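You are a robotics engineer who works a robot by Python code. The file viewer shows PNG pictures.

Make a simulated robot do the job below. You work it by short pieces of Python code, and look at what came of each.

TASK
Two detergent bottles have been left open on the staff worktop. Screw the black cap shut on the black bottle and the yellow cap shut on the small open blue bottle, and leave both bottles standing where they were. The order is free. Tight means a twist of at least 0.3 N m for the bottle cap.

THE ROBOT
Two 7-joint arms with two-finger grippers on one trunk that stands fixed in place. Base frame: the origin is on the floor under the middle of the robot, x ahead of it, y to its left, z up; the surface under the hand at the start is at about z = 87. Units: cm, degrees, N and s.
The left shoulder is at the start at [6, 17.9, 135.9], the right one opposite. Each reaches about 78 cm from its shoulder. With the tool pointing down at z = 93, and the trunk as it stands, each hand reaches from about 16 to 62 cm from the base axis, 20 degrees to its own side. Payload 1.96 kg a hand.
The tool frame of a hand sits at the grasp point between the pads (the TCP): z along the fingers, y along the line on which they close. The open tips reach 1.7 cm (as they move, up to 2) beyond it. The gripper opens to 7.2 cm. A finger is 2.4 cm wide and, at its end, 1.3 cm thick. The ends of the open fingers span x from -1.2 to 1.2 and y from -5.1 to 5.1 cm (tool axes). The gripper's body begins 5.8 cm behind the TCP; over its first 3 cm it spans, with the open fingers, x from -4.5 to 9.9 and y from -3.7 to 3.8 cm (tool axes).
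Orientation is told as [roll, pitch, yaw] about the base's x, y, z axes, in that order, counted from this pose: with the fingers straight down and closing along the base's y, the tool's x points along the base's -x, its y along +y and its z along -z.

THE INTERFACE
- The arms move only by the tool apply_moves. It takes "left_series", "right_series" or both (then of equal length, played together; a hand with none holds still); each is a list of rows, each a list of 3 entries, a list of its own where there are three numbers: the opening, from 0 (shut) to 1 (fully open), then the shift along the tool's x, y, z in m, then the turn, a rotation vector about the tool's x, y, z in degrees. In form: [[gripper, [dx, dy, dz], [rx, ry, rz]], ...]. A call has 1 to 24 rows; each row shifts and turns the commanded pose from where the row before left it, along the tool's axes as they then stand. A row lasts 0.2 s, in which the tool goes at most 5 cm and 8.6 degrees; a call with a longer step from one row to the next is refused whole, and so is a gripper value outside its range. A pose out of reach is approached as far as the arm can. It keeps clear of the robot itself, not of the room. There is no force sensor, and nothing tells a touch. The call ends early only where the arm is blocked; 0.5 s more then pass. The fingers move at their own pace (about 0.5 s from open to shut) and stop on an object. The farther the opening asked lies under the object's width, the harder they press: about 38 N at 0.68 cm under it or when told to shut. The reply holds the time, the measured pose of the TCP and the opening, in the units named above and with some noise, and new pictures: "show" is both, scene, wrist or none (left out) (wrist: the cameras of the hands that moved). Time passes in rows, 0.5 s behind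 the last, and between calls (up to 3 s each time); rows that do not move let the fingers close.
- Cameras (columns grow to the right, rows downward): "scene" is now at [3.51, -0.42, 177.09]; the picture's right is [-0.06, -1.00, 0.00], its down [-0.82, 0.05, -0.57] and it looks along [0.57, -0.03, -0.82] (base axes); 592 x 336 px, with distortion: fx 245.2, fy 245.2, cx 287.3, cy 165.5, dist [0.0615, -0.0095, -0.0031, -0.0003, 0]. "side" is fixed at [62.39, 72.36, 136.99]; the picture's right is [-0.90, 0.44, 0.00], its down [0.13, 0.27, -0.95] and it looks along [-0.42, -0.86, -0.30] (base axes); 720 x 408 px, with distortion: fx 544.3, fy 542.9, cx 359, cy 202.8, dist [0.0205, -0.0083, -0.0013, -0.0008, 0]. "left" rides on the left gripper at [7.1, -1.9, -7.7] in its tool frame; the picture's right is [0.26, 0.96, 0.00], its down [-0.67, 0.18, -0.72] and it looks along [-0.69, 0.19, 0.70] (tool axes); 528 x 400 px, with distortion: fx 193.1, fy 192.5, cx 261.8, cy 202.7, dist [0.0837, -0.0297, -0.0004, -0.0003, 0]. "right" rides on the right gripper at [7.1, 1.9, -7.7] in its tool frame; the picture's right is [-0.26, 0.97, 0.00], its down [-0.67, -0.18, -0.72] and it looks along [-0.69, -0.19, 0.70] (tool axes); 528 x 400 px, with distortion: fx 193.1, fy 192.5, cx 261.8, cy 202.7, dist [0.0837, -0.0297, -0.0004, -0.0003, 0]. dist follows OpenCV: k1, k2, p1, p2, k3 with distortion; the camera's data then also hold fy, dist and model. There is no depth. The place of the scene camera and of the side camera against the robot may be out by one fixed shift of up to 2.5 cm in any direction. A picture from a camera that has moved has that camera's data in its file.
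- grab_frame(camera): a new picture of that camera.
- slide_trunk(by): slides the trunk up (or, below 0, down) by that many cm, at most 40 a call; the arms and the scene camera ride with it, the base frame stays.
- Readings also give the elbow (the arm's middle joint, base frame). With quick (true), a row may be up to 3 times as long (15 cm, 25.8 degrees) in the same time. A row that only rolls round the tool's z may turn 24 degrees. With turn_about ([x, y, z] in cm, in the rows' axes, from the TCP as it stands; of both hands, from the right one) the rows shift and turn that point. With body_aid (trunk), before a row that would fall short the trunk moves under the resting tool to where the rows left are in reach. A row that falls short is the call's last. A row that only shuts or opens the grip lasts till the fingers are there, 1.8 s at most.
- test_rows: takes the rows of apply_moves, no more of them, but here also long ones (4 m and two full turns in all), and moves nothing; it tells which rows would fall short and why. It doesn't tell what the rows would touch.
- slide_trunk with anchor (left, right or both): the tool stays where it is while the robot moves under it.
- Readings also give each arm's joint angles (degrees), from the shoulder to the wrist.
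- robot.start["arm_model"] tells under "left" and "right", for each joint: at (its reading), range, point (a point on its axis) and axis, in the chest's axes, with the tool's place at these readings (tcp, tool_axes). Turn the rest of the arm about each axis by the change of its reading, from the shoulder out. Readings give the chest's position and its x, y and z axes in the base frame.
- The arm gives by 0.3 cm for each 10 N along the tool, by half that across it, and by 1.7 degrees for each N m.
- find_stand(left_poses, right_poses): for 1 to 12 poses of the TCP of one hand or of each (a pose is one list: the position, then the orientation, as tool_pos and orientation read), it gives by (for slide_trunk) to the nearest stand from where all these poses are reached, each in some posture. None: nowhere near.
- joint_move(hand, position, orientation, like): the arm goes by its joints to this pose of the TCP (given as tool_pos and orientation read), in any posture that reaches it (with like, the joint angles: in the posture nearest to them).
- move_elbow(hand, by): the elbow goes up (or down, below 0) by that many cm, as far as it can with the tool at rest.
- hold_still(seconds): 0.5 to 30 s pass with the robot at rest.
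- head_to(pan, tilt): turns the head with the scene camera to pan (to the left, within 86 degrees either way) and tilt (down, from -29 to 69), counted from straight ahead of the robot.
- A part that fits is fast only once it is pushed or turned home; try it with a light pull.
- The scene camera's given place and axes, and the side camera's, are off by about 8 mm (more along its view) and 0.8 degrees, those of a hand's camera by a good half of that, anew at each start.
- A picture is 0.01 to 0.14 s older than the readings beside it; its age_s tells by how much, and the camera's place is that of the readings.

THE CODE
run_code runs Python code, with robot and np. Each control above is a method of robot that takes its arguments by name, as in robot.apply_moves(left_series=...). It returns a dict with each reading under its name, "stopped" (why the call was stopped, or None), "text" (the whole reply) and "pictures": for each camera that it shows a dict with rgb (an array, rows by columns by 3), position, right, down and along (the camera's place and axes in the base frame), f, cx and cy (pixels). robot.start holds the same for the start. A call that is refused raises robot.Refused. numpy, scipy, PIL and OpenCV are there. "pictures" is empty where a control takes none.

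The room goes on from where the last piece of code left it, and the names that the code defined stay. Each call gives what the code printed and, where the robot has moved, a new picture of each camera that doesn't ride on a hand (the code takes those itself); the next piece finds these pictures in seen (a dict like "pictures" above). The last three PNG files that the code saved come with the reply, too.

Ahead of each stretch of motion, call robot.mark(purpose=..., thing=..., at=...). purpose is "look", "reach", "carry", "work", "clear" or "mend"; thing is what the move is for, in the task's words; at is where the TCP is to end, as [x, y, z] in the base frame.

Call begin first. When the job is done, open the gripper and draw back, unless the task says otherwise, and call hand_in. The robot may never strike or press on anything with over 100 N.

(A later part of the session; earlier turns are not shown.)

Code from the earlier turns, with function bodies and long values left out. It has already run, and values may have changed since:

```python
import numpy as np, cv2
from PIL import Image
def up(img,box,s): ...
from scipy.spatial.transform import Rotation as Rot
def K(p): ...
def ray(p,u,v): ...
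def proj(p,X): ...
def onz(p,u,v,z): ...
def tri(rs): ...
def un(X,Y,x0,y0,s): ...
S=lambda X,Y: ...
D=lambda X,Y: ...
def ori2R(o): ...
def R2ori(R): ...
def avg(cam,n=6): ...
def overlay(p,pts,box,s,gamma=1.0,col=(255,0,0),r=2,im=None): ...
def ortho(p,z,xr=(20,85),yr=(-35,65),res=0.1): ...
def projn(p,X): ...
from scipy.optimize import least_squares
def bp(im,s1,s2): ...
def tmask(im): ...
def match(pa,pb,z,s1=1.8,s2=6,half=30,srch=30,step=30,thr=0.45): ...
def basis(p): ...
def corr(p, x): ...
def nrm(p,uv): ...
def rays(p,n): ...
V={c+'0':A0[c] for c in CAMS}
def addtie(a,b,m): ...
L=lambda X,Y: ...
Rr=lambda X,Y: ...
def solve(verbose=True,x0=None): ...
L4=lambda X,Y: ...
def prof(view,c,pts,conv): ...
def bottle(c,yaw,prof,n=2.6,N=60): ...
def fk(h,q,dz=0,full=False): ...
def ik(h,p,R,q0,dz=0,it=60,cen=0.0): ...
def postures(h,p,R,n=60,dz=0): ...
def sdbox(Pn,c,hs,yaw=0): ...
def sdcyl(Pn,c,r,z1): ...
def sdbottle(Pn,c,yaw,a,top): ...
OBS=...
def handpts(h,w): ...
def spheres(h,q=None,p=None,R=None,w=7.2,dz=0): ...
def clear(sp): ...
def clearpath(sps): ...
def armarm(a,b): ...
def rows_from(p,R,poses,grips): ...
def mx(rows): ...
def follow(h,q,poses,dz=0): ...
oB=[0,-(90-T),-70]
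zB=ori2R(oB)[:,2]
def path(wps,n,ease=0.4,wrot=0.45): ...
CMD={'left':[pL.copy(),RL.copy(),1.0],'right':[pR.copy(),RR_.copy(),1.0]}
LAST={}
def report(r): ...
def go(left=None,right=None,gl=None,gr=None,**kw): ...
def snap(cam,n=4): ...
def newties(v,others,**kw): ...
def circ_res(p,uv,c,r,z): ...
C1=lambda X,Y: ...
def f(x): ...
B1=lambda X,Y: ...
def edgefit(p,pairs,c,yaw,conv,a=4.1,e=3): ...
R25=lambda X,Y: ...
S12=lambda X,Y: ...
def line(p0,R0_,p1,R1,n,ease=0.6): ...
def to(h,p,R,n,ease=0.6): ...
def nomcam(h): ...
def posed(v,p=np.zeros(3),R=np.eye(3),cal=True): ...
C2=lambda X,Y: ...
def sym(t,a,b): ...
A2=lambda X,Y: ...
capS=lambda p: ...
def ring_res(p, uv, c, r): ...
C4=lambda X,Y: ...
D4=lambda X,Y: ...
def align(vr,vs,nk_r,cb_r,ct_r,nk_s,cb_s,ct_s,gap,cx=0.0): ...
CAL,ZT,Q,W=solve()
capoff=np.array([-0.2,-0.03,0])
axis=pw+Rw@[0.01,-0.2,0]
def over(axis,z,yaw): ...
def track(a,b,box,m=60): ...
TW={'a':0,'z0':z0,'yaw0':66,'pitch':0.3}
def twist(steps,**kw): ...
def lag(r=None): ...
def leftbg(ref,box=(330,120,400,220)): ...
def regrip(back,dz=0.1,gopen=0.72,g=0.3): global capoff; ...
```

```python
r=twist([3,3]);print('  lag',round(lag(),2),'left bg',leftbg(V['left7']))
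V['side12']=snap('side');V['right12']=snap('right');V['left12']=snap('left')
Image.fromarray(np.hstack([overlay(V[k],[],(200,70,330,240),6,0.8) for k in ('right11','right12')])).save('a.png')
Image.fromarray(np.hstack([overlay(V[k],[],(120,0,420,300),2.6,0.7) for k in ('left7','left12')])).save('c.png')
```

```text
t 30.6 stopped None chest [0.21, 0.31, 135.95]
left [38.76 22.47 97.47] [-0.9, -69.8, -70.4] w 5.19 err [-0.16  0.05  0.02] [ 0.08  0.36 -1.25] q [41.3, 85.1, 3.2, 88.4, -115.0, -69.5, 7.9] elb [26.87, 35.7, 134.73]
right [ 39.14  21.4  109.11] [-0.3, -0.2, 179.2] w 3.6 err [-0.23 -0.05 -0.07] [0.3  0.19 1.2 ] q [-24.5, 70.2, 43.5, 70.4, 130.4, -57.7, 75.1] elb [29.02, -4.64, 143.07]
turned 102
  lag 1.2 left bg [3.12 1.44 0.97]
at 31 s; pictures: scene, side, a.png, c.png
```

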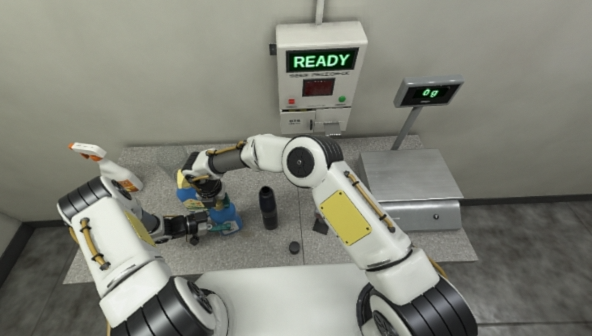

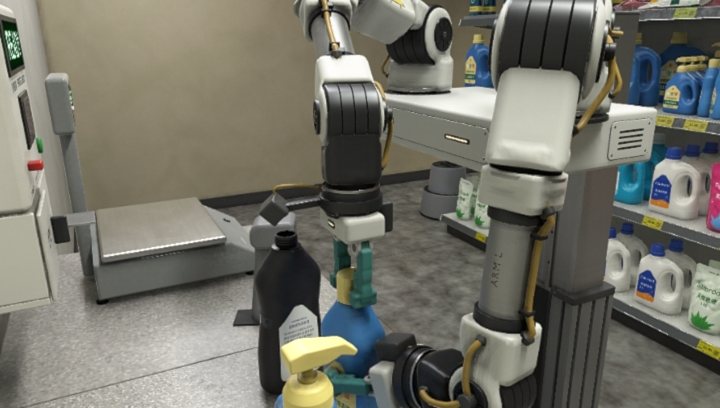

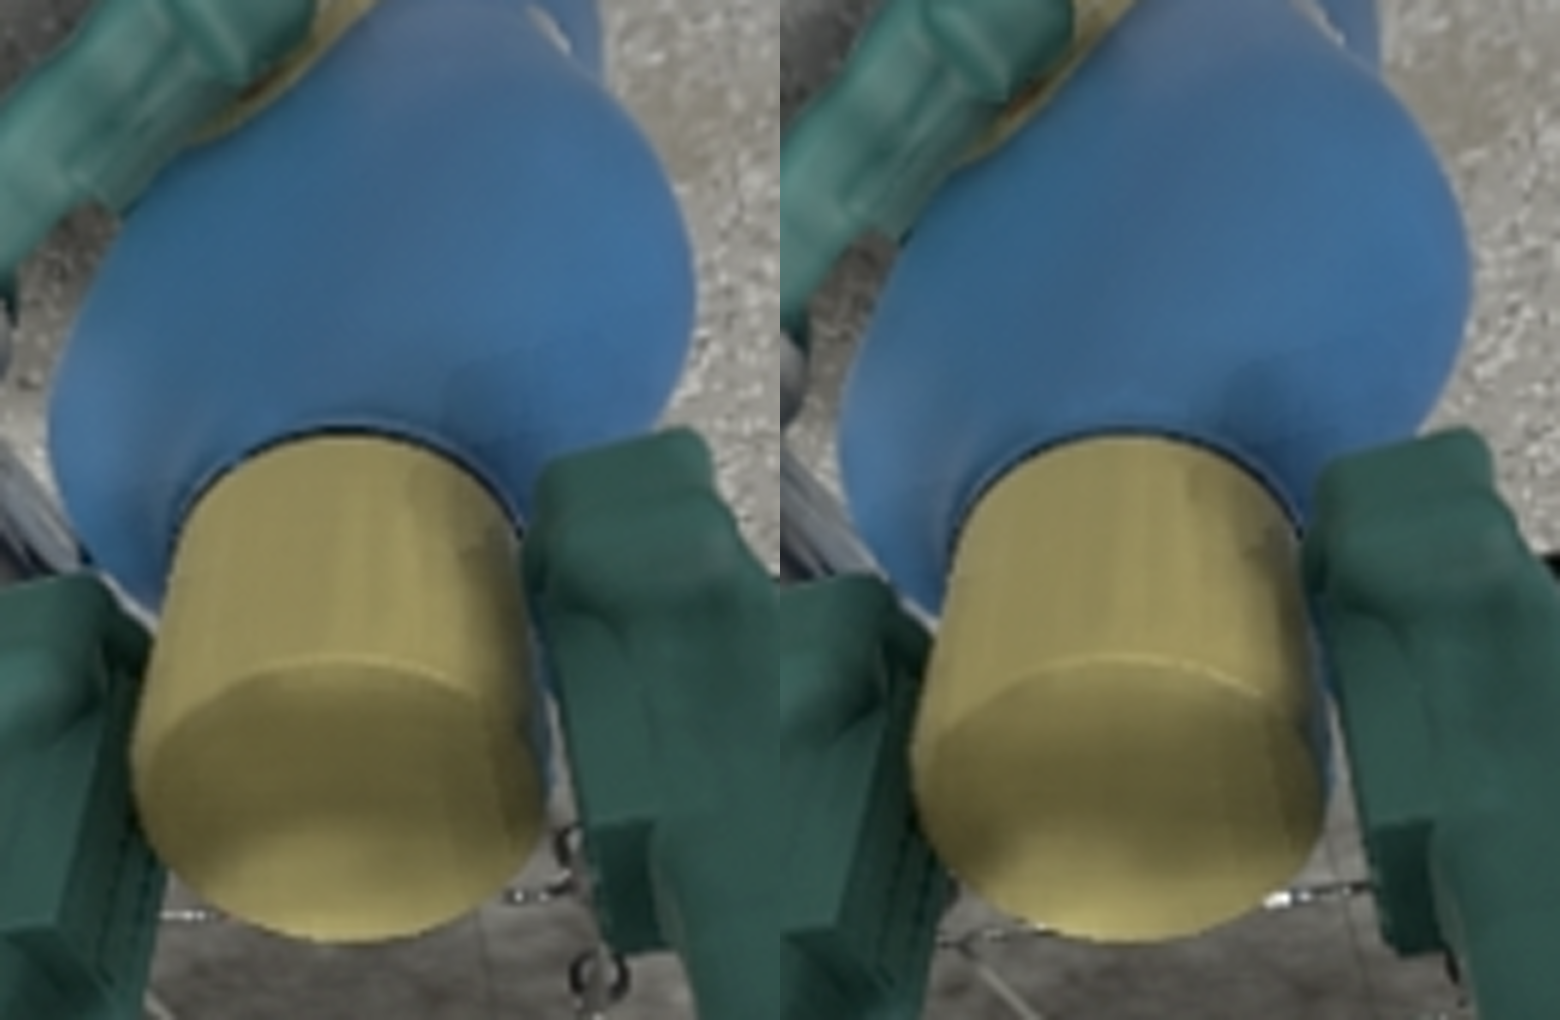

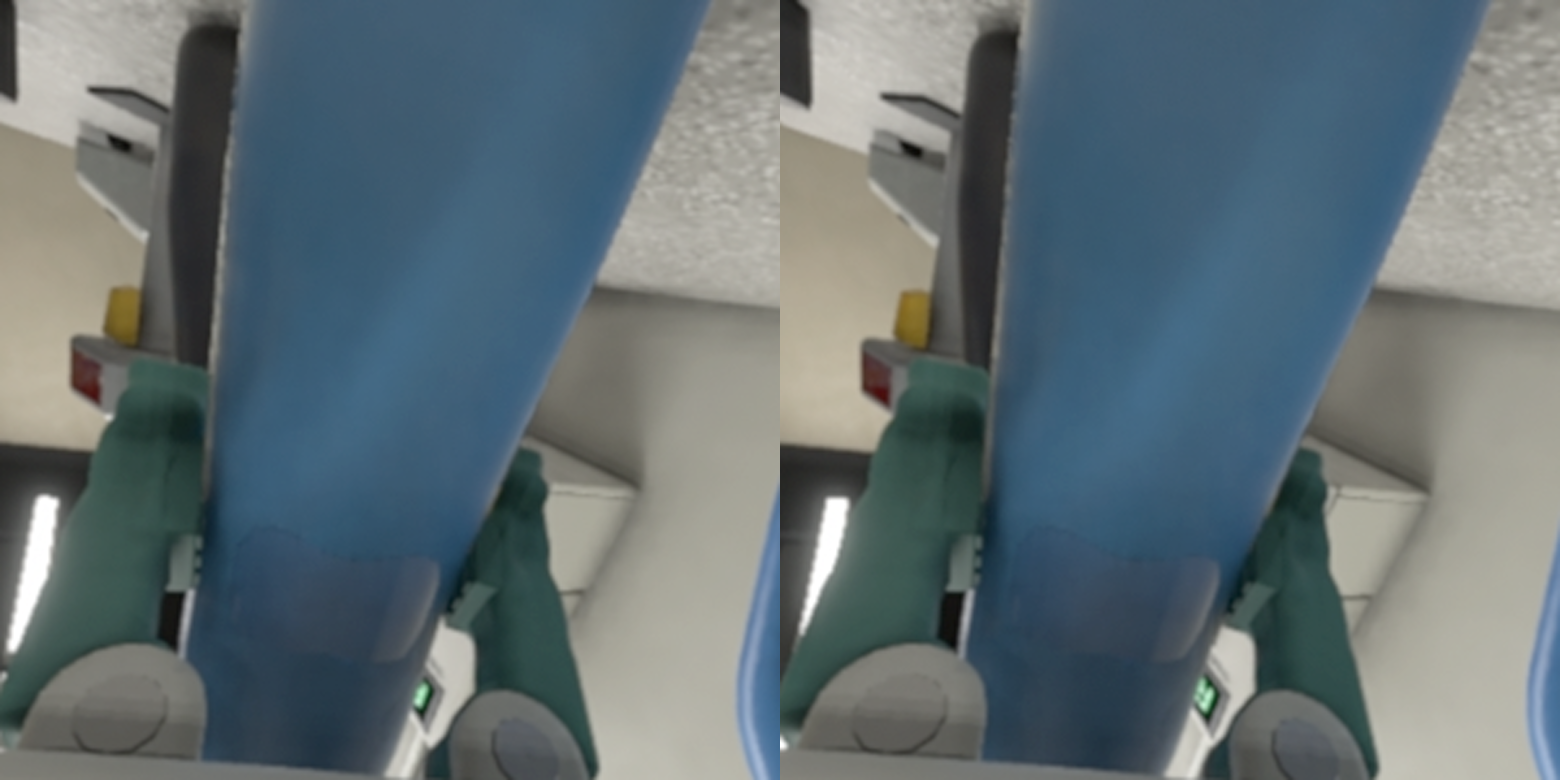

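```python
cK=np.array([41.97,6.55,110.15]);cB=np.array([39.25,21.55,108.1])
OBS['blue']=lambda P_:np.minimum(sdbottle(P_,cB,-70,4.5,108.1),sdcyl(P_,cB,1.75,110))
OBS['table']=lambda P_:sdbox(P_,[52,0,84.8],[30,70,2])
KC=onz(W['scene0'],*S(821,585),90.1);print(KC)
yawK=7;oK=[0,-70,yawK];zK=ori2R(oK)[:,2];uK=np.array([np.cos(np.radians(yawK)),np.sin(np.radians(yawK)),0]);nK=np.array([-uK[1],uK[0],0])
holdK=np.r_[cK[:2],98.5]-1.3*uK;preK=holdK-6.8*zK;print(holdK,preK,clear(spheres('left',None,holdK,ori2R(oK))))
qL=np.array(LAST['left_joint angles']);qR=np.array(LAST['right_joint angles'])
p0,Rr0=CMD['right'][:2];y0=TW['yaw0']-TW['a'];print(y0)
YP=48
up1=[(p0,Rr0)]+line(p0,Rr0,p0+[0,0,3.2],Rr0,2,0)
up1[1]=(p0+[0,0,1.2],Rr0)
prA=up1+path([(0,p0+[0,0,3.2],[0,0,y0]),(0.15,[37.8,18.5,115.3],[0,0,y0+30]),(0.55,[31.5,4,114.5],[0,0,-10]),(0.75,[29.9,-1.2,108],[0,0,35]),(1,[KC[0],KC[1],98],[0,0,YP])],17,0.35,0.2)
frA=follow('right',qR,prA);print(frA[-1][0].round(0),clearpath([spheres('right',q,p,R,w=5.8) for (q,e),(p,R) in zip(frA,prA)]))
pl0,Rl0=CMD['left'][:2];wait=np.array([29.5,23,102.]);owait=[0,-70,-45]
plA=[(pl0,Rl0)]*5+path([(0,pl0,oB),(0.2,pl0-3.5*zB,oB),(0.42,pl0-7*zB+[-0.3,0,0],oB),(0.7,[32.3,27.5,101.2],[0,-70,-60]),(1,wait,owait)],15,0.5)
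flA=follow('left',qL,plA);print(flA[-1][0].round(0),clearpath([spheres('left',q,p,R) for (q,e),(p,R) in zip(flA,plA)]))
print([round(clear(spheres('left',None,p,R))['blue'],1) for p,R in plA])
print([round(armarm(spheres('left',a[0]),spheres('right',b[0],w=5.8)),1) for a,b in zip(flA,frA)])
glA=[0.6,0.6,0.6,1,1]+[1]*15;grA=[0.8]*20
rl=rows_from(pl0,Rl0,plA,glA);rr=rows_from(p0,Rr0,prA,grA);print(mx(rl),mx(rr),robot.test_rows(left_series=rl,right_series=rr)['text'])
# the next stretch, for a look ahead
plB=path([(0,wait,owait),(0.55,[30,11,101.8],[0,-70,-15]),(1,preK,oK)],12)+line(preK,ori2R(oK),holdK,ori2R(oK),4)
flB=follow('left',flA[-1][0],plB)
for q,e in flB[::3]: print(q.round(0),round(e,2),fk('left',q,0,True)[2][[3,5]].round(0).tolist())
print(clearpath([spheres('left',q,p,R) for (q,e),(p,R) in zip(flB,plB)]))
allL=plA[5::2]+plB;print(robot.test_rows(left_series=rows_from(pl0,Rl0,allL,[1]*len(allL)))['text'])
f2=follow('right',frA[-1][0],line([KC[0],KC[1],98],ori2R([0,0,YP]),[cK[0],cK[1],112],ori2R([0,0,YP]),10));print(f2[-1][0].round(0))
```

```text
[29.66711863 -2.14035208 90.1       ]
[40.67969     6.39156985 98.5       ] [ 34.3374096    5.61283574 100.82573697] {'table': 4.8018867499479345, 'blue': 5.103509097591251, 'black': 0.18126341358150277, 'pump': 14.904248866159497, 'scanner': 10.196613830479407, 'cup': 30.695418971628236, 'kcap': 2.5426429491901956}
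-182
[  20.   79.   46.  123.   74.  -47. -123.] {'table': (9.4, 19), 'blue': (1.0, 0), 'black': (5.1, 9), 'pump': (6.9, 0), 'scanner': (3.8, 19), 'cup': (22.2, 0), 'kcap': (6.0, 19)}
[ 61.  75.   2. 122. -98. -64. -19.] {'table': (3.8, 0), 'blue': (0.2, 0), 'black': (10.6, 0), 'pump': (2.8, 6), 'scanner': (27.3, 0), 'cup': (6.3, 9), 'kcap': (21.1, 0)}
[0.2, 0.2, 0.2, 0.2, 0.2, 0.3, 0.6, 0.9, 1.3, 1.9, 2.2, 2.0, 2.2, 2.4, 2.2, 1.9, 1.7, 1.6, 1.6, 1.6]
[3.8, 4.9, 6.8, 8.1, 8.5, 9.2, 10.1, 11.2, 12.3, 13.5, 13.7, 14.2, 14.9, 16.6, 18.9, 18.4, 17.6, 17.2, 16.2, 15.2]
(np.float64(1.72), np.float64(3.87)) (np.float64(3.05), np.float64(21.9)) every row is in reach
[ 62.  76.   3. 125. -94. -63. -22.] 0.0 [[19.0, 42.0, 139.0], [16.0, 34.0, 108.0]]
[ 66.  84.   9. 133. -77. -63. -41.] 0.0 [[17.0, 43.0, 135.0], [15.0, 26.0, 108.0]]
[ 70. 106.  16. 136. -58. -75. -66.] 0.0 [[15.0, 41.0, 125.0], [13.0, 15.0, 108.0]]
[ 71. 126.  24. 129. -50. -87. -78.] 0.0 [[14.0, 36.0, 117.0], [15.0, 6.0, 108.0]]
[ 70. 134.  30. 122. -48. -88. -81.] 0.0 [[14.0, 34.0, 115.0], [18.0, 4.0, 107.0]]
[ 68. 136.  39. 113. -45. -79. -81.] 0.0 [[14.0, 33.0, 115.0], [23.0, 4.0, 105.0]]
{'table': (4.8, 15), 'blue': (1.4, 0), 'black': (0.2, 15), 'pump': (12.2, 0), 'scanner': (8.6, 11), 'cup': (19.6, 0), 'kcap': (2.5, 14)}
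every row is in reach
[  13.   72.   66.   98.  107.  -65. -151.]
at 31 s; pictures: scene, side
```

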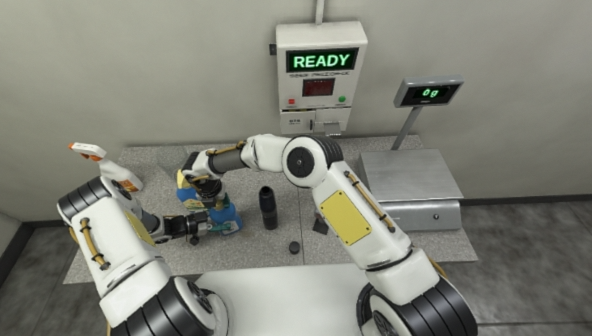

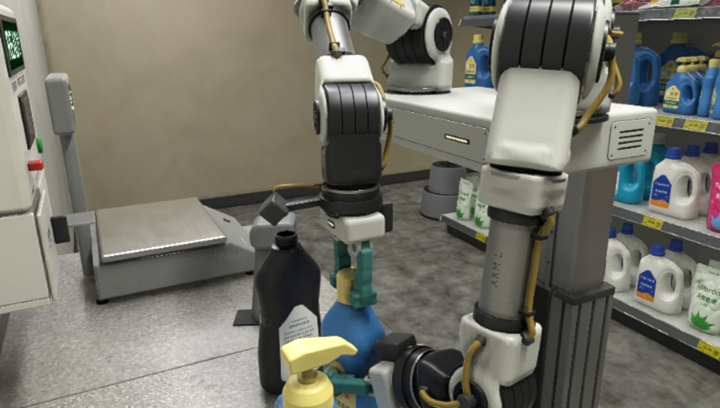

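```python
D2=lambda X,Y:un(X,Y,0,0,2)
for q in ((755,190),(985,245),(1075,258),(1310,220)): print(onz(W['side0'],*D2(*q),125.9).round(1))
o,d=ray(W['side0'],*D2(1075,355));c=onz(W['side0'],*D2(1075,258),125.9);print('bottom',(o+d*np.linalg.norm(c[:2]-o[:2])/np.linalg.norm(d[:2])).round(1))
def chest(P_):
    a=np.abs(P_[:,1]);d=np.stack([np.maximum.reduce([P_[:,0]-15.3,a-25,((P_[:,0]-15.3)*0.75+(a-16.5)*0.66)]),np.abs(P_[:,2]-121.6)-4.4],1)
    return np.linalg.norm(np.maximum(d,0),axis=1)+np.minimum(d.max(1),0)
def chestclr(h,q,w=7.2):
    p,R,pts,ax=fk(h,q,0,True);sp=np.array([np.r_[pts[3]*(1-t)+pts[5]*t,4.5] for t in np.linspace(0,1,12)]+[np.r_[pts[3],6]])
    sp=np.vstack([sp,spheres(h,None,p,R,w)]);return round(float((chest(sp[:,:3])-sp[:,3]).min()),1)
wait=np.array([29.8,19.5,102.]);owait=[0,-70,-48]
plA=[(pl0,Rl0)]*5+path([(0,pl0,oB),(0.17,pl0-3.5*zB,oB),(0.36,pl0-7*zB+[-0.3,0,0],oB),(0.62,[31.5,27.5,101.2],[0,-70,-64]),(1,wait,owait)],15,0.5)
flA=follow('left',qL,plA);print(flA[-1][0].round(0),clearpath([spheres('left',q,p,R) for (q,e),(p,R) in zip(flA,plA)]))
print([round(clear(spheres('left',None,p,R))['blue'],1) for p,R in plA])
print([round(armarm(spheres('left',a[0]),spheres('right',b[0],w=5.8)),1) for a,b in zip(flA,frA)])
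plB=path([(0,wait,owait),(0.35,[31.3,13.5,101.7],[0,-70,-38]),(0.7,[33,8.3,101.2],[0,-70,-15]),(1,preK,oK)],12)+line(preK,ori2R(oK),holdK,ori2R(oK),4)
flB=follow('left',flA[-1][0],plB)
for q,e in flB[::3]: print(q.round(0),round(e,2),fk('left',q,0,True)[2][[3,5]].round(0).tolist())
print([chestclr('left',q) for q,e in flA+flB]);print([chestclr('right',q,5.8) for q,e in frA])
print([(round(c['blue'],1),round(c['black'],1)) for c in [clear(spheres('left',None,p,R)) for p,R in plB]])
q,e=ik('right',np.array([KC[0],KC[1],89.4]),ori2R([0,0,YP]),frA[-1][0]);print(q.round(0),clear(spheres('right',q,w=5.8)),chestclr('right',q),armarm(spheres('left',flA[-1][0]),spheres('right',q,w=5.8)))
```

```text
[ 18.6 -10.8 125.9]
[ 21.6  23.1 125.9]
[ 20.4  29.1 125.9]
[ -3.3  25.5 125.9]
bottom [ 20.1  29.4 120.5]
[ 59.  77.   5. 125. -95. -61. -22.] {'table': (3.8, 0), 'blue': (0.2, 0), 'black': (10.6, 0), 'pump': (2.8, 6), 'scanner': (24.5, 19), 'cup': (6.3, 9), 'kcap': (18.7, 19)}
[0.2, 0.2, 0.2, 0.2, 0.2, 0.4, 0.6, 1.0, 1.4, 2.2, 2.1, 2.1, 2.3, 1.6, 0.9, 0.6, 0.6, 0.9, 1.2, 1.4]
[3.8, 4.9, 6.8, 8.1, 8.5, 9.3, 10.1, 11.3, 12.3, 13.6, 13.8, 14.4, 15.0, 16.6, 17.3, 16.2, 15.0, 14.2, 13.3, 11.9]
[ 59.  78.   7. 126. -92. -60. -25.] 0.0 [[20.0, 41.0, 138.0], [18.0, 31.0, 108.0]]
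[ 61.  87.  14. 131. -73. -59. -43.] 0.0 [[20.0, 41.0, 134.0], [17.0, 24.0, 108.0]]
[ 63. 106.  22. 132. -52. -73. -65.] 0.0 [[18.0, 40.0, 125.0], [16.0, 14.0, 108.0]]
[ 64. 124.  28. 127. -46. -88. -75.] 0.0 [[17.0, 36.0, 118.0], [16.0, 6.0, 107.0]]
[ 63. 131.  32. 122. -45. -92. -77.] 0.0 [[16.0, 34.0, 116.0], [18.0, 4.0, 107.0]]
[ 62. 132.  40. 113. -41. -83. -77.] 0.0 [[17.0, 33.0, 116.0], [23.0, 4.0, 105.0]]
[16.8, 16.8, 16.8, 16.8, 16.8, 16.9, 17.0, 17.1, 17.2, 17.3, 17.7, 18.0, 17.3, 16.2, 14.8, 13.4, 12.2, 11.2, 10.5, 9.8, 9.0, 8.0, 6.8, 5.3, 3.8, 2.6, 1.6, 1.2, 1.2, 1.2, 1.4, 1.5, 1.8, 2.6, 3.5, 3.9]
[15.2, 15.7, 16.5, 17.6, 17.9, 17.0, 16.2, 15.8, 15.6, 14.7, 13.1, 9.4, 6.9, 5.4, 4.6, 4.5, 4.9, 6.3, 8.1, 9.2]
[(1.6, 10.6), (1.8, 9.4), (2.0, 8.1), (2.3, 6.8), (2.9, 5.7), (3.6, 4.9), (4.4, 4.0), (5.1, 3.3), (5.6, 2.9), (6.1, 2.7), (6.4, 2.5), (6.7, 2.4), (6.1, 1.9), (5.3, 1.1), (5.0, 0.4), (5.1, 0.2)]
[  14.   92.   38.  109.   65.  -42. -121.] {'table': 0.7500599721533519, 'blue': 15.954865064106766, 'black': 5.377864616188514, 'pump': 27.891296866507286, 'scanner': 3.532233074542364, 'cup': 40.205121958820506, 'kcap': 1.009273381789763} 10.9 12.157752439167053
at 31 s; pictures: none, as the robot has not moved
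```

```python
Image.fromarray(overlay(W['side0'],[],(360,70,680,200),5)).save('a.png')
Image.fromarray(overlay(W['scene0'],[],(150,240,430,336),5)).save('b.png')
for a in ((373,263),(385,272)): print(tri([ray(W['scene0'],*a),ray(W['side0'],377.5,95)]))
for b in ((492,122),(510,126),(537,129)): print(b,tri([ray(W['scene0'],202,272),ray(W['side0'],*b)]))
```

```text
(array([ 15.34, -16.81, 125.15]), [0.04, 0.04])
(array([ 13.88, -19.  , 124.79]), [0.23, 0.23])
(492, 122) (array([ 16.02,  17.3 , 124.74]), [0.55, 0.55])
(510, 126) (array([ 15.27,  18.21, 124.26]), [0.59, 0.59])
(537, 129) (array([ 14.19,  19.52, 123.92]), [2.25, 2.25])
at 31 s; pictures: a.png, b.png
```

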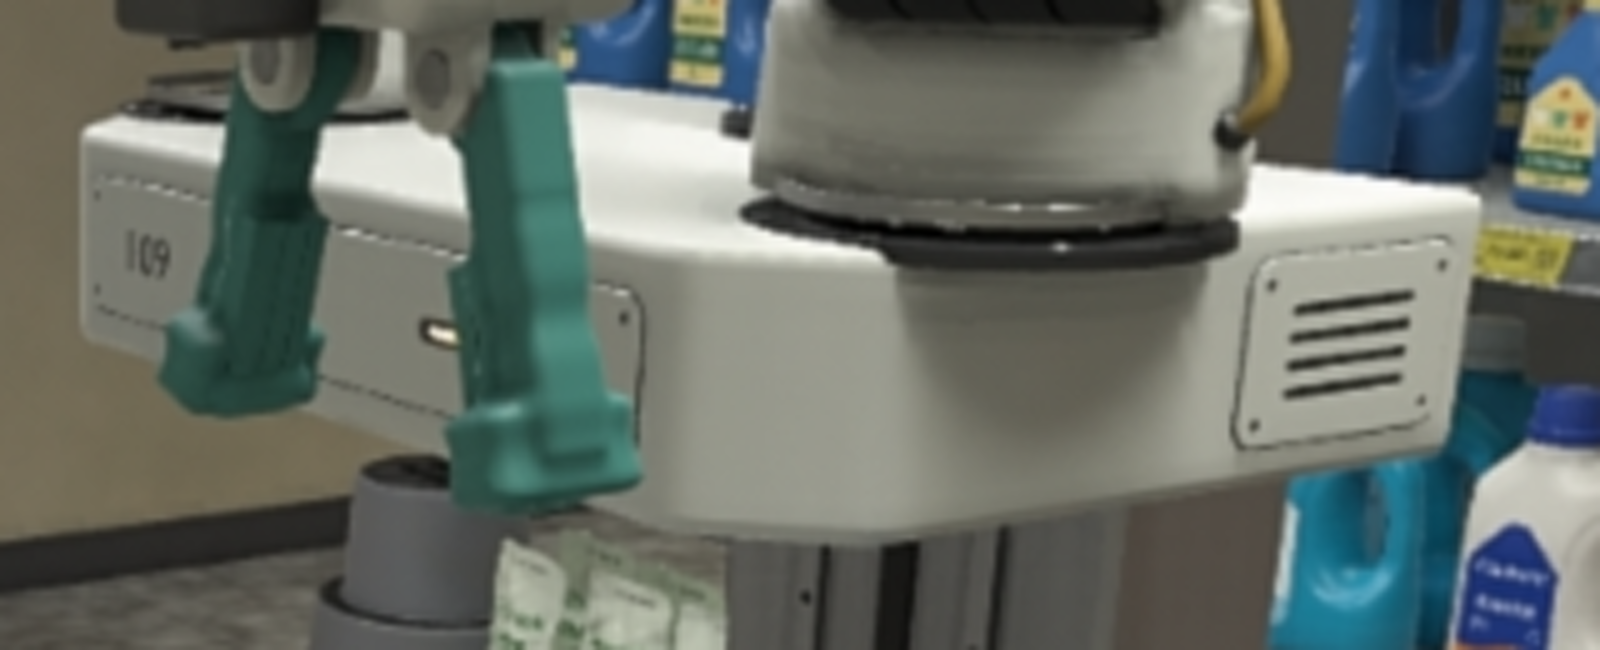

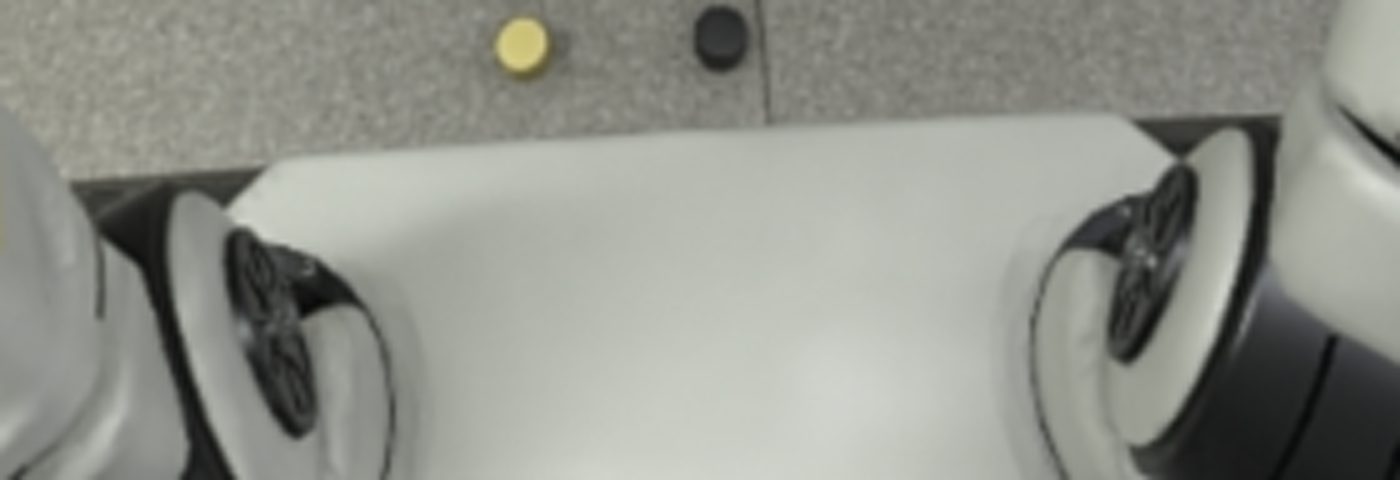

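```python
wait=np.array([29.0,19.5,102.]);owait=[0,-70,-48]
plA=[(pl0,Rl0)]*5+path([(0,pl0,oB),(0.17,pl0-3.5*zB,oB),(0.36,pl0-7*zB+[-0.3,0,0],oB),(0.64,[30.0,28,101.2],[0,-70,-63]),(1,wait,owait)],15,0.5)
flA=follow('left',qL,plA);print([round(clear(spheres('left',None,p,R))['blue'],1) for p,R in plA],clearpath([spheres('left',q,p,R) for (q,e),(p,R) in zip(flA,plA)]))
# the first row only opens the right grip, the fourth the left one
glA=[0.6,0.6,0.6,1,1]+[1]*15
robot.mark(purpose='clear',thing='yellow cap and small blue bottle',at=(p0+[0,0,3.2]).round(1).tolist())
r=go(plA[:3],prA[:3],[0.6,1,1],0.8)
robot.mark(purpose='reach',thing='black cap (right hand) and black bottle (left hand)',at=[29.7,-2.1,98])
r=go(plA[3:],prA[3:],1,0.8,quick=True)
V['right13']=snap('right');V['left13']=snap('left');V['side13']=snap('side');V['scene13']=snap('scene')
for k in ('right13','left13','side13','scene13'): W[k]=corr(V[k],CAL[V[k]['cam']])
Image.fromarray(overlay(V['right13'],[],(0,0,528,400),2.4,0.7)).save('a.png')
Image.fromarray(overlay(V['right13'],[],(220,85,300,165),12,0.55)).save('b.png')
Image.fromarray(overlay(V['left13'],[],(0,0,528,400),2.4,0.7)).save('c.png')
```

```text
[0.2, 0.2, 0.2, 0.2, 0.2, 0.4, 0.7, 1.0, 1.5, 2.4, 2.1, 2.6, 3.3, 2.9, 2.1, 1.6, 1.4, 1.6, 1.9, 2.2] {'table': (3.8, 0), 'blue': (0.2, 0), 'black': (10.6, 0), 'pump': (2.8, 6), 'scanner': (24.7, 19), 'cup': (6.3, 9), 'kcap': (18.8, 19)}
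t 32.3 stopped None chest [0.2, 0.28, 135.96]
left [38.8  22.49 97.46] [-0.3, -69.9, -69.9] w 7.18 err [-0.12  0.07  0.01] [ 0.06  0.13 -0.18] q [41.8, 85.2, 3.5, 88.8, -114.3, -69.1, 7.3] elb [26.59, 35.86, 134.97]
right [ 39.27  21.64 112.33] [-0.1, -0.3, 177.9] w 5.75 err [-0.1   0.19 -0.05] [ 0.11  0.3  -0.1 ] q [-23.4, 66.5, 45.3, 71.5, 132.0, -60.7, 75.8] elb [28.59, -5.38, 144.31]
t 36.2 stopped None chest [0.16, 0.13, 135.83]
left [ 28.9   19.36 102.11] [-0.1, -70.2, -47.8] w 7.18 err [-0.1  -0.14  0.11] [-0.17 -0.11  0.11] q [60.4, 76.4, 4.3, 126.4, -96.5, -61.2, -23.6] elb [19.56, 41.09, 138.88]
right [29.59 -2.2  98.11] [-0.2, 0.1, 48.0] w 5.75 err [-0.08 -0.06  0.11] [-0.21 -0.08  0.  ] q [19.1, 77.4, 45.3, 123.7, 74.1, -46.4, -122.2] elb [32.47, -24.18, 139.29]
at 36 s; pictures: scene, side, a.png, b.png, c.png
```

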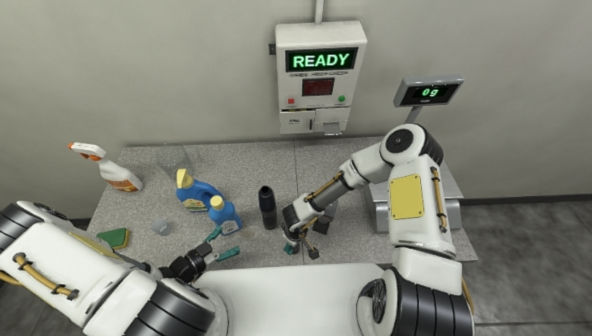

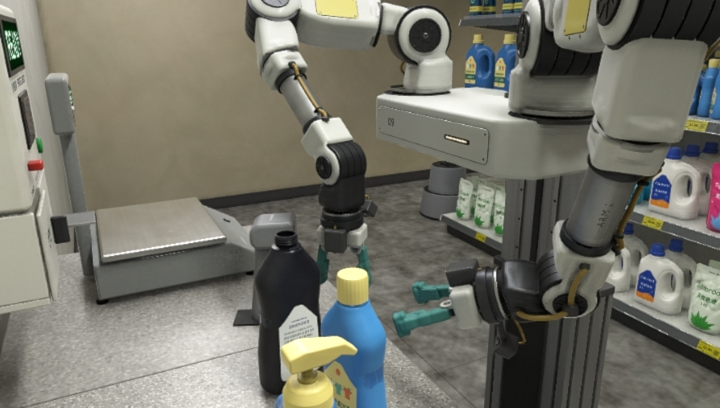

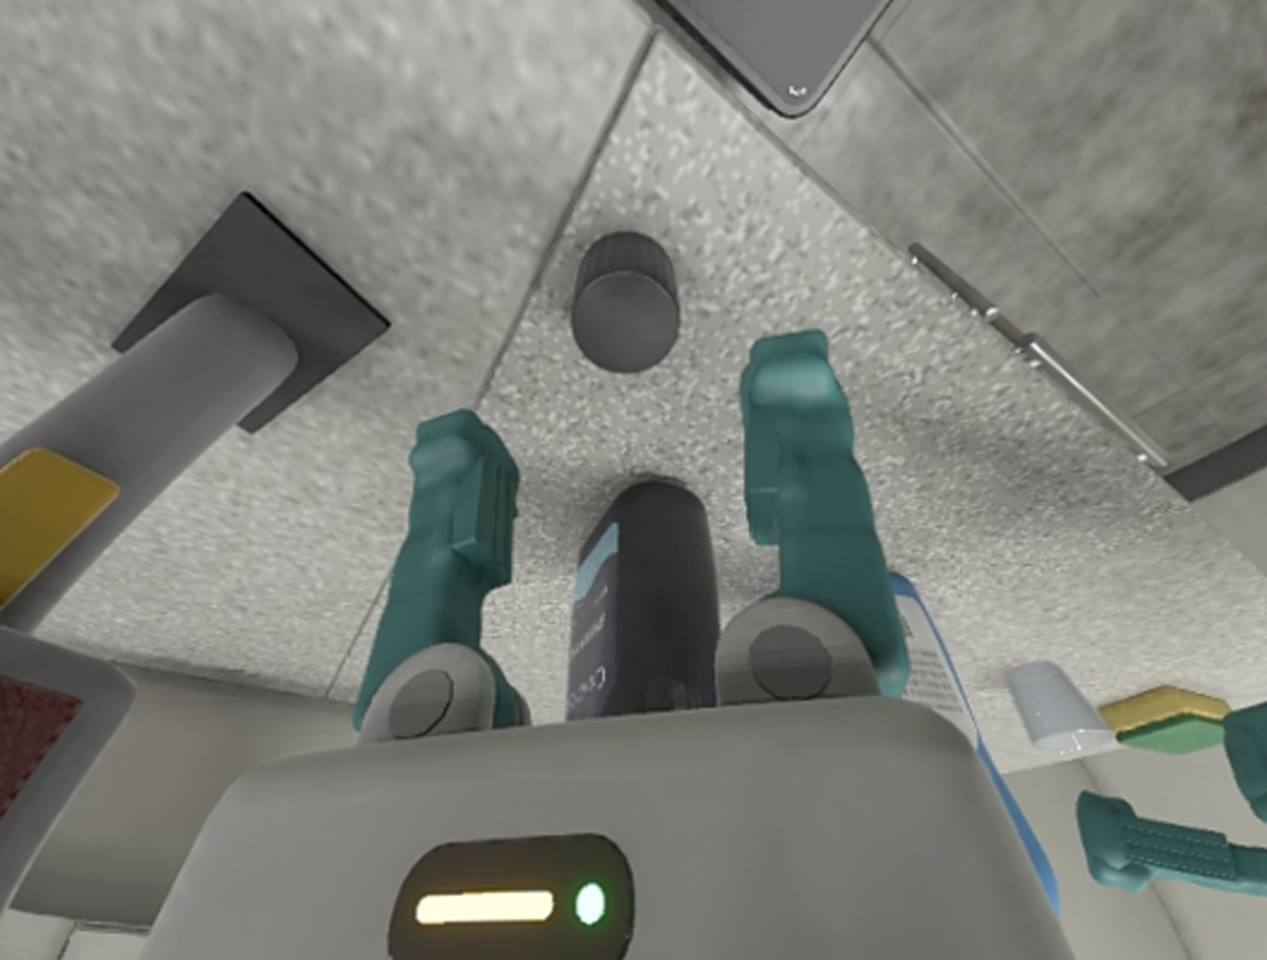

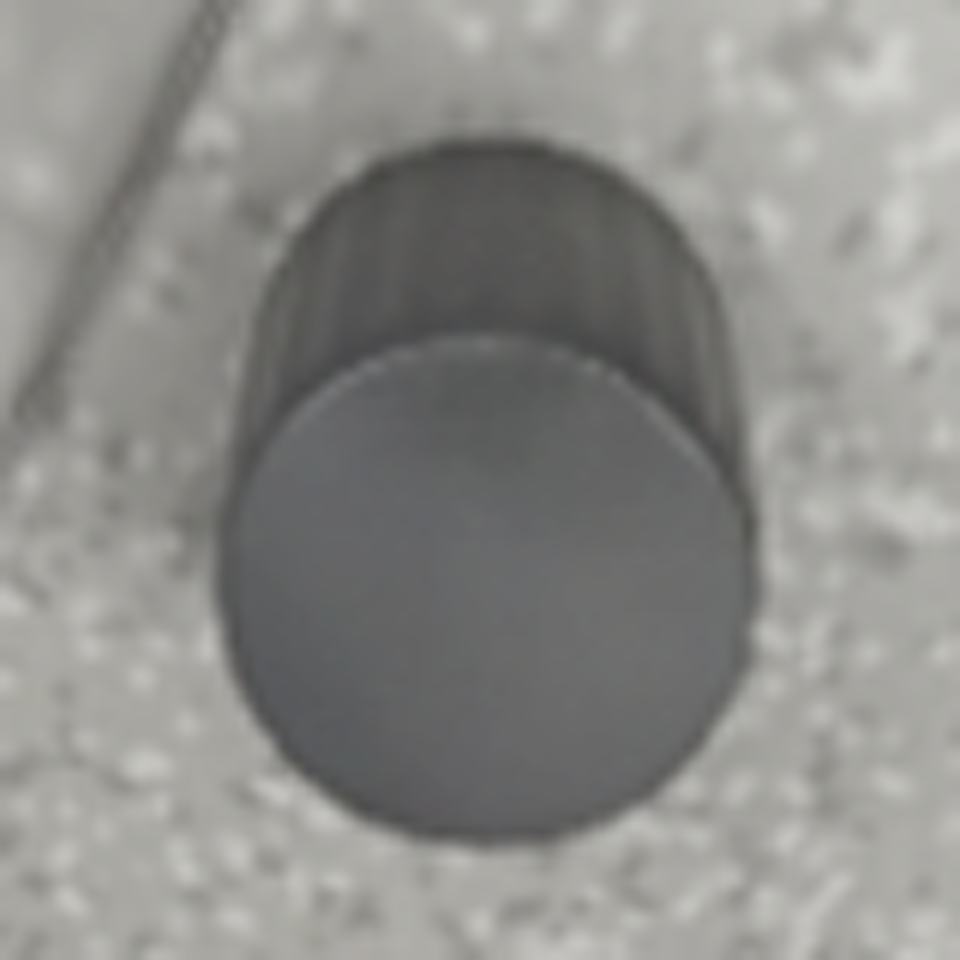

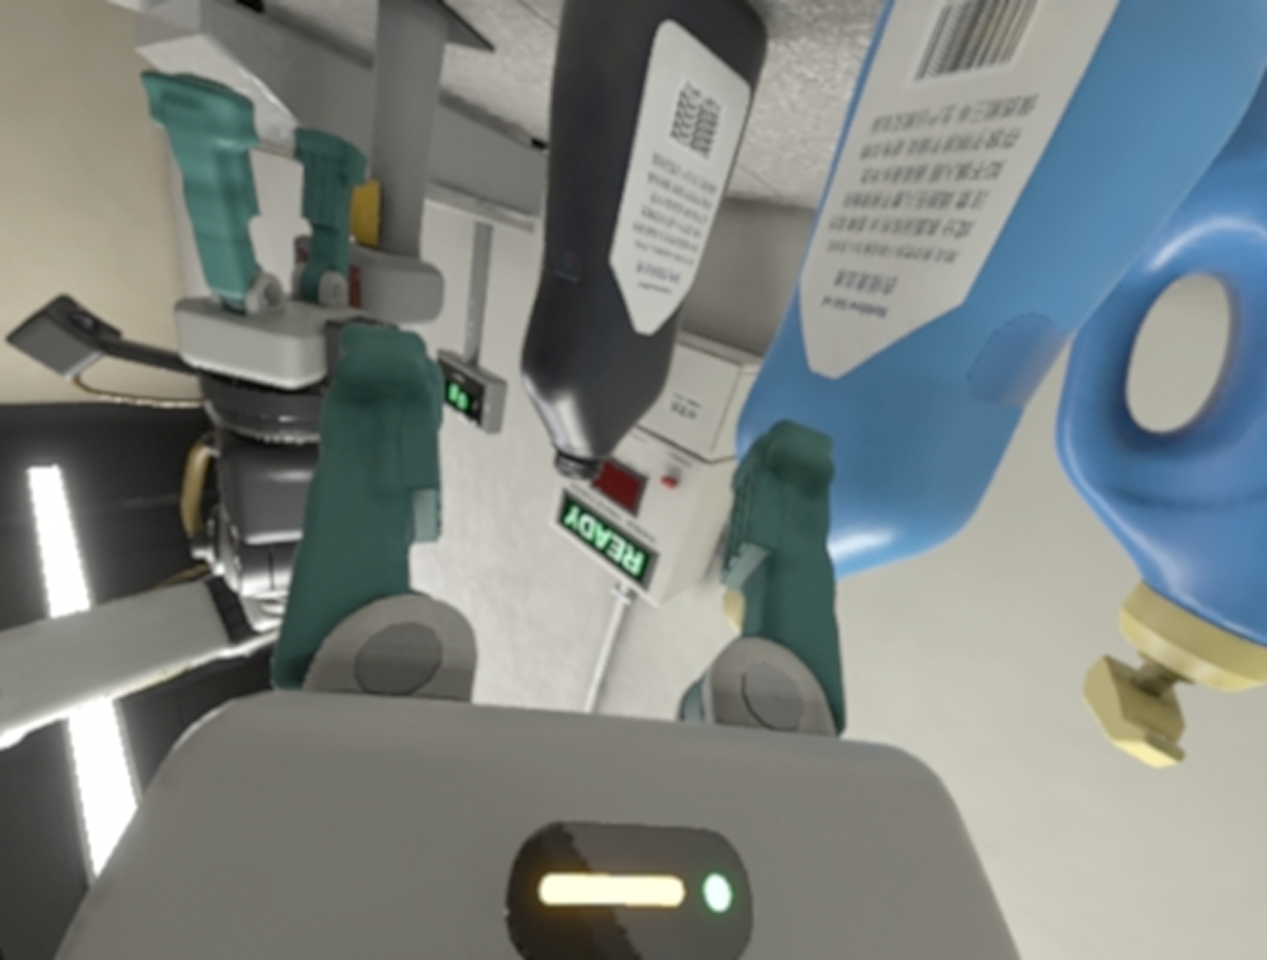

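```python
newties('right13',['scene0','left0','right0','right1','right4','side0'])
CAL,ZT,Q,W=solve()
top=[C1(*q) for q in [(220,560),(280,757),(485,846),(680,775),(759,590),(700,438),(485,335),(290,420)]]
bot=[C1(*q) for q in [(490,139),(330,197),(650,198),(722,300),(262,300)]]
for nm,t in (('read',W['right13']),('cmd',posed(V['right13'],*CMD['right'][:2]))):
    s=least_squares(lambda x:np.r_[circ_res(t,top,x[:2],x[2],x[3]),circ_res(t,bot,x[:2],x[2],ZT)],[29.7,-2.2,1.7,90.2]);print(nm,s.x.round(2),s.fun.round(2))
KCf=s.x
t=posed(V['right1'],np.array([29.7,11.8,98]),ori2R([0,0,55]))
top=[C1(*q) for q in [(200,540),(262,722),(450,814),(620,742),(698,590),(645,430),(440,320),(290,373)]]
bot=[C1(*q) for q in [(440,143),(300,208),(590,203),(665,310),(245,305)]]
s=least_squares(lambda x:np.r_[circ_res(t,top,x[:2],x[2],x[3]),circ_res(t,bot,x[:2],x[2],ZT)],[29.7,11.8,1.7,90.2]);print('yellow, same way',s.x.round(2))
L24=lambda X,Y:un(X,Y,0,0,2.4)
for n,s_,l_,m_ in (('apex',(408,457),(246,162),(645,335)),('c1',(316,552),(338,266),(692,275)),('c2',(468,505),(257,62),(611,260))):
    print(n,tri([ray(W['side0'],*D(*s_)),ray(W['left0'],*L4(*l_)),ray(W['left13'],*L24(*m_))]))
print('neck',tri([ray(W['scene0'],*S(675,296)),ray(W['side0'],*D(345,176))]),onz(W['left13'],*L24(577,462),109.3))
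print('blue bottle vs start',track(V['side0'],V['side13'],(318,312,392,335),5),track(V['scene0'],V['scene13'],(219,214,244,226),5))
```

```text
right13 scene0 73 0.8 [ 0.06 -0.16  0.  ] [0.1 0.1 0. ]
right13 left0 46 0.79 [-0.05 -0.06  0.  ] [0.1  0.12 0.  ]
right13 right0 36 0.87 [-0.1  -0.06  0.  ] [0.04 0.02 0.  ]
right13 right1 18 0.77 [ 0.11 -0.24  0.  ] [0.02 0.06 0.  ]
right13 right4 5 0.63 [ 0.1  -0.23  0.  ] [0.06 0.07 0.  ]
right13 side0 36 0.84 [-0.1  -0.05  0.  ] [0.05 0.05 0.  ]
scene [-1.11 -0.69 -0.4  -0.05 -0.62  0.16] sd [0.17 0.18 0.11 0.1  0.1  0.08]
side [-0.88  1.47 -0.78  0.23  0.03  0.58] sd [0.16 0.13 0.17 0.08 0.12 0.07]
left [ 0.46 -0.07  0.29  0.26  0.18  0.25] sd [0.04 0.09 0.05 0.06 0.08 0.07]
right [ 0.3  -0.05  0.41  0.23 -0.3   0.02] sd [0.04 0.08 0.05 0.05 0.07 0.06]
z 86.82 0.07
{'hinge': array([ 0.82,  2.53, -4.82]), 'tip': array([1.16, 4.88, 1.8 ]), 'tipc': array([-0.04,  4.66,  1.68]), 'tipe': array([1.18, 4.54, 1.58])}
blue [ 39.25  21.55 108.11] [0.08 0.08 0.12]
black [ 41.94   6.57 110.15] [0.13 0.21 0.14]
blue2 [ 39.18  21.45 108.08] [0.08 0.07 0.13]
{'prior': 0.3, ('scene0', 'side0'): 0.1, ('scene0', 'left0'): 0.1, ('scene0', 'right0'): 0.4, ('side0', 'left0'): 0.2, ('side0', 'right0'): 0.1, ('left0', 'right0'): 0.1, ('right1', 'scene0'): 0.3, ('right1', 'left0'): 0.2, ('right1', 'scene1'): 0.2, ('left1', 'right0'): 0.4, ('left1', 'left0'): 0.5, ('scene1', 'scene0'): 0.1, ('side1', 'side0'): 0.0, ('right4', 'scene0'): 0.1, ('right4', 'left0'): 0.3, ('right4', 'right0'): 0.2, ('right4', 'right1'): 0.4, ('right13', 'scene0'): 0.1, ('right13', 'left0'): 0.2, ('right13', 'right0'): 0.2, ('right13', 'right1'): 0.3, ('right13', 'right4'): 0.4, ('right13', 'side0'): 0.2, 'hinge': 0.5, 'tip': 0.6, 'tipc': 0.5, 'tipe': 0.4, 'blue': 0.6,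 'black': 0.5, 'blue2': 0.0}
read [29.83 -2.1   1.82 90.42] [-0.    0.01 -0.05  0.    0.01 -0.02 -0.03 -0.04 -0.03  0.02 -0.    0.06  0.06]
cmd [29.96 -1.88  1.82 90.36] [ 0.    0.01 -0.04 -0.    0.01 -0.02 -0.02 -0.03 -0.03  0.02  0.    0.06  0.05]
yellow, same way [30.12 11.85  1.7  90.05]
apex (array([ 41.11,   9.67, 100.82]), [0.1, 0.27, 0.21])
c1 (array([44.53,  9.3 , 97.68]), [0.16, 0.07, 0.11])
c2 (array([38.73,  8.84, 97.94]), [0.04, 0.05, 0.02])
neck (array([ 42.02,   6.54, 110.19]), [0.13, 0.13]) [ 41.19606207   7.09202344 109.3       ]
blue bottle vs start [ 0.24 -0.64  0.97] [0.12 0.11 0.99]
at 36 s; pictures: none, as the robot has not moved
```

```python
pk=np.array([29.93,-1.93,89.6])
robot.mark(purpose='reach',thing='black cap',at=pk.round(1).tolist())
r=go(right=to('right',pk,ori2R([0,0,YP]),6),gr=0.8)
V['right14']=snap('right')
t=posed(V['right14'])
Image.fromarray(overlay(t,bottle([0,0],0,[(2.78,1.8,1.8,2),(-0.77,1.8,1.8,2)]),(190,120,330,260),7,0.55,r=1)).save('b.png')
```

```text
t 37.8 stopped None chest [0.21, 0.21, 135.4]
left [ 28.89  19.37 102.11] [-0.2, -70.2, -47.7] w 7.18 err [-0.11 -0.13  0.11] [-0.19 -0.08  0.11] q [60.4, 75.6, 4.4, 127.0, -96.5, -61.2, -23.4] elb [19.56, 41.09, 138.88]
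right [29.83 -1.83 89.79] [-0.3, 0.2, 47.8] w 5.75 err [-0.1   0.1   0.19] [-0.35 -0.09 -0.2 ] q [13.4, 90.2, 38.1, 110.1, 66.2, -42.7, -120.6] elb [32.74, -21.9, 132.71]
at 38 s; pictures: scene, side, b.png
```

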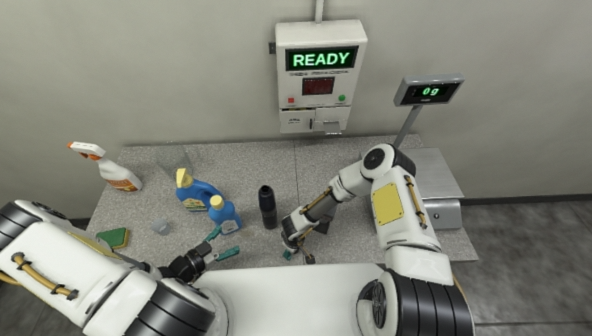

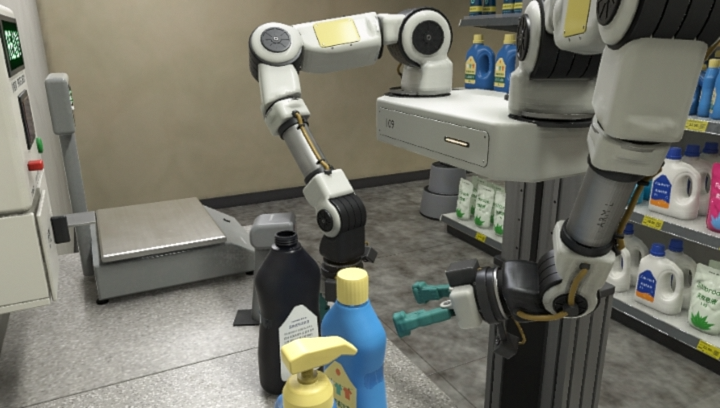

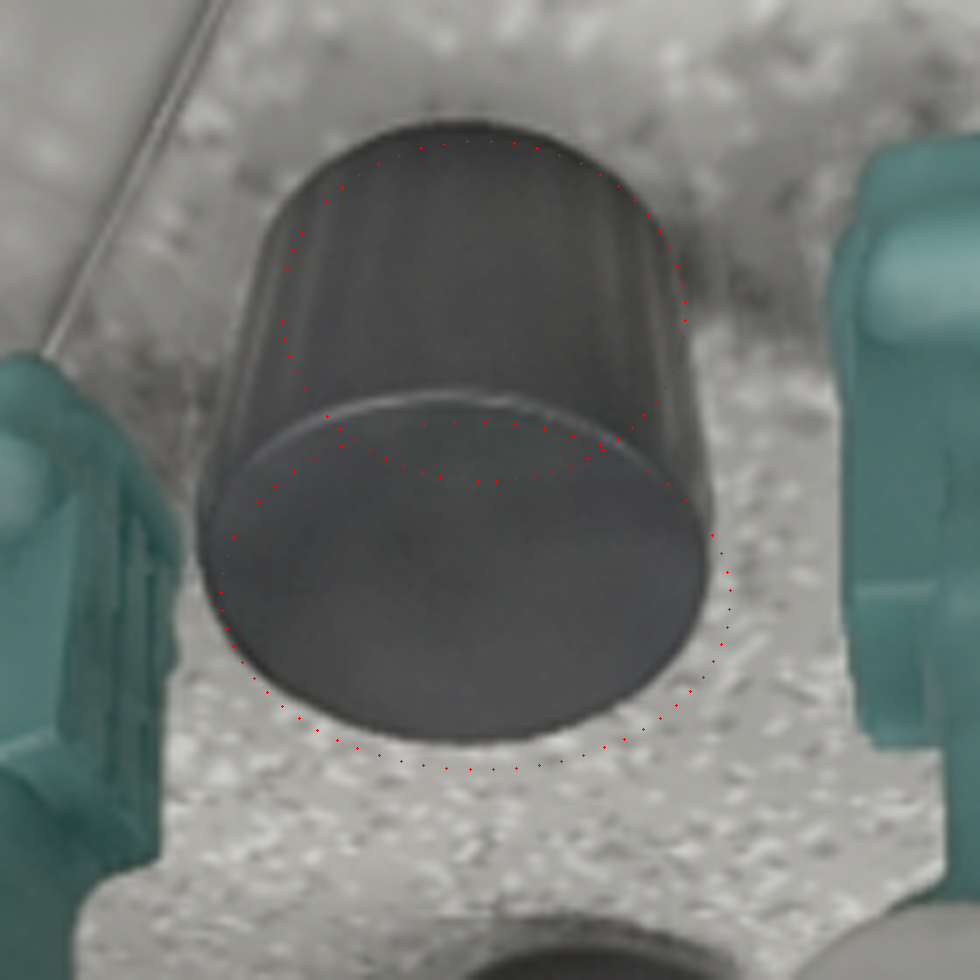

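```python
C7=lambda X,Y:un(X,Y,190,120,7)
top=[C7(*q) for q in [(200,545),(262,682),(460,746),(640,694),(712,560),(640,447),(450,389),(280,441)]]
bot=[C7(*q) for q in [(460,120),(340,156),(590,160),(660,228),(275,225)]]
s=least_squares(lambda x:np.r_[circ_res(t,top,x[:2],1.81,x[2]),circ_res(t,bot,x[:2],1.81,x[3])],[0,0,-.6,2.6]);print(s.x.round(2),s.fun.round(2))
s2=least_squares(lambda x:np.r_[circ_res(t,top,x[:2],x[3],x[2]),circ_res(t,bot,x[:2],x[3],2.92)],[0,0,-.6,1.7]);print(s2.x.round(2),s2.fun.round(2))
d=np.r_[(s.x[:2]+s2.x[:2])/2,0.12];assert np.linalg.norm(d)<0.5
pr_=CMD['right'][0]+CMD['right'][1]@d;Rk=CMD['right'][1]
robot.mark(purpose='reach',thing='grip the black cap',at=pr_.round(1).tolist())
r=go(right=to('right',pr_,Rk,2)+[(pr_,Rk)]*4,gr=[.72,.6,.5,.4,.3,.3])
V['right15']=snap('right');t=posed(V['right15'])
Image.fromarray(overlay(t,bottle([0,0],0,[(2.78,1.8,1.8,2),(-0.77,1.8,1.8,2)]),(190,120,330,260),7,0.55,r=1)).save('b.png')
```

```text
[ 0.17 -0.09 -0.64  2.83] [ 0.01  0.01 -0.01 -0.02  0.    0.    0.   -0.04  0.   -0.   -0.02  0.04  0.02]
[ 0.11 -0.11 -0.58  1.82] [ 0.01  0.01 -0.01 -0.02  0.    0.    0.   -0.04  0.   -0.   -0.02  0.04  0.02]
t 39.7 stopped None chest [0.2, 0.21, 135.4]
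left [ 28.89  19.38 102.1 ] [-0.2, -70.2, -47.7] w 7.18 err [-0.11 -0.12  0.1 ] [-0.19 -0.08  0.11] q [60.4, 75.7, 4.4, 127.0, -96.5, -61.2, -23.4] elb [19.56, 41.09, 138.88]
right [29.91 -2.13 89.64] [0.1, -0.1, 47.9] w 3.86 err [-0.   -0.03  0.16] [ 0.14  0.01 -0.1 ] q [13.8, 90.2, 37.9, 110.2, 65.8, -42.1, -120.6] elb [33.05, -22.07, 132.49]
at 40 s; pictures: scene, side, b.png
```

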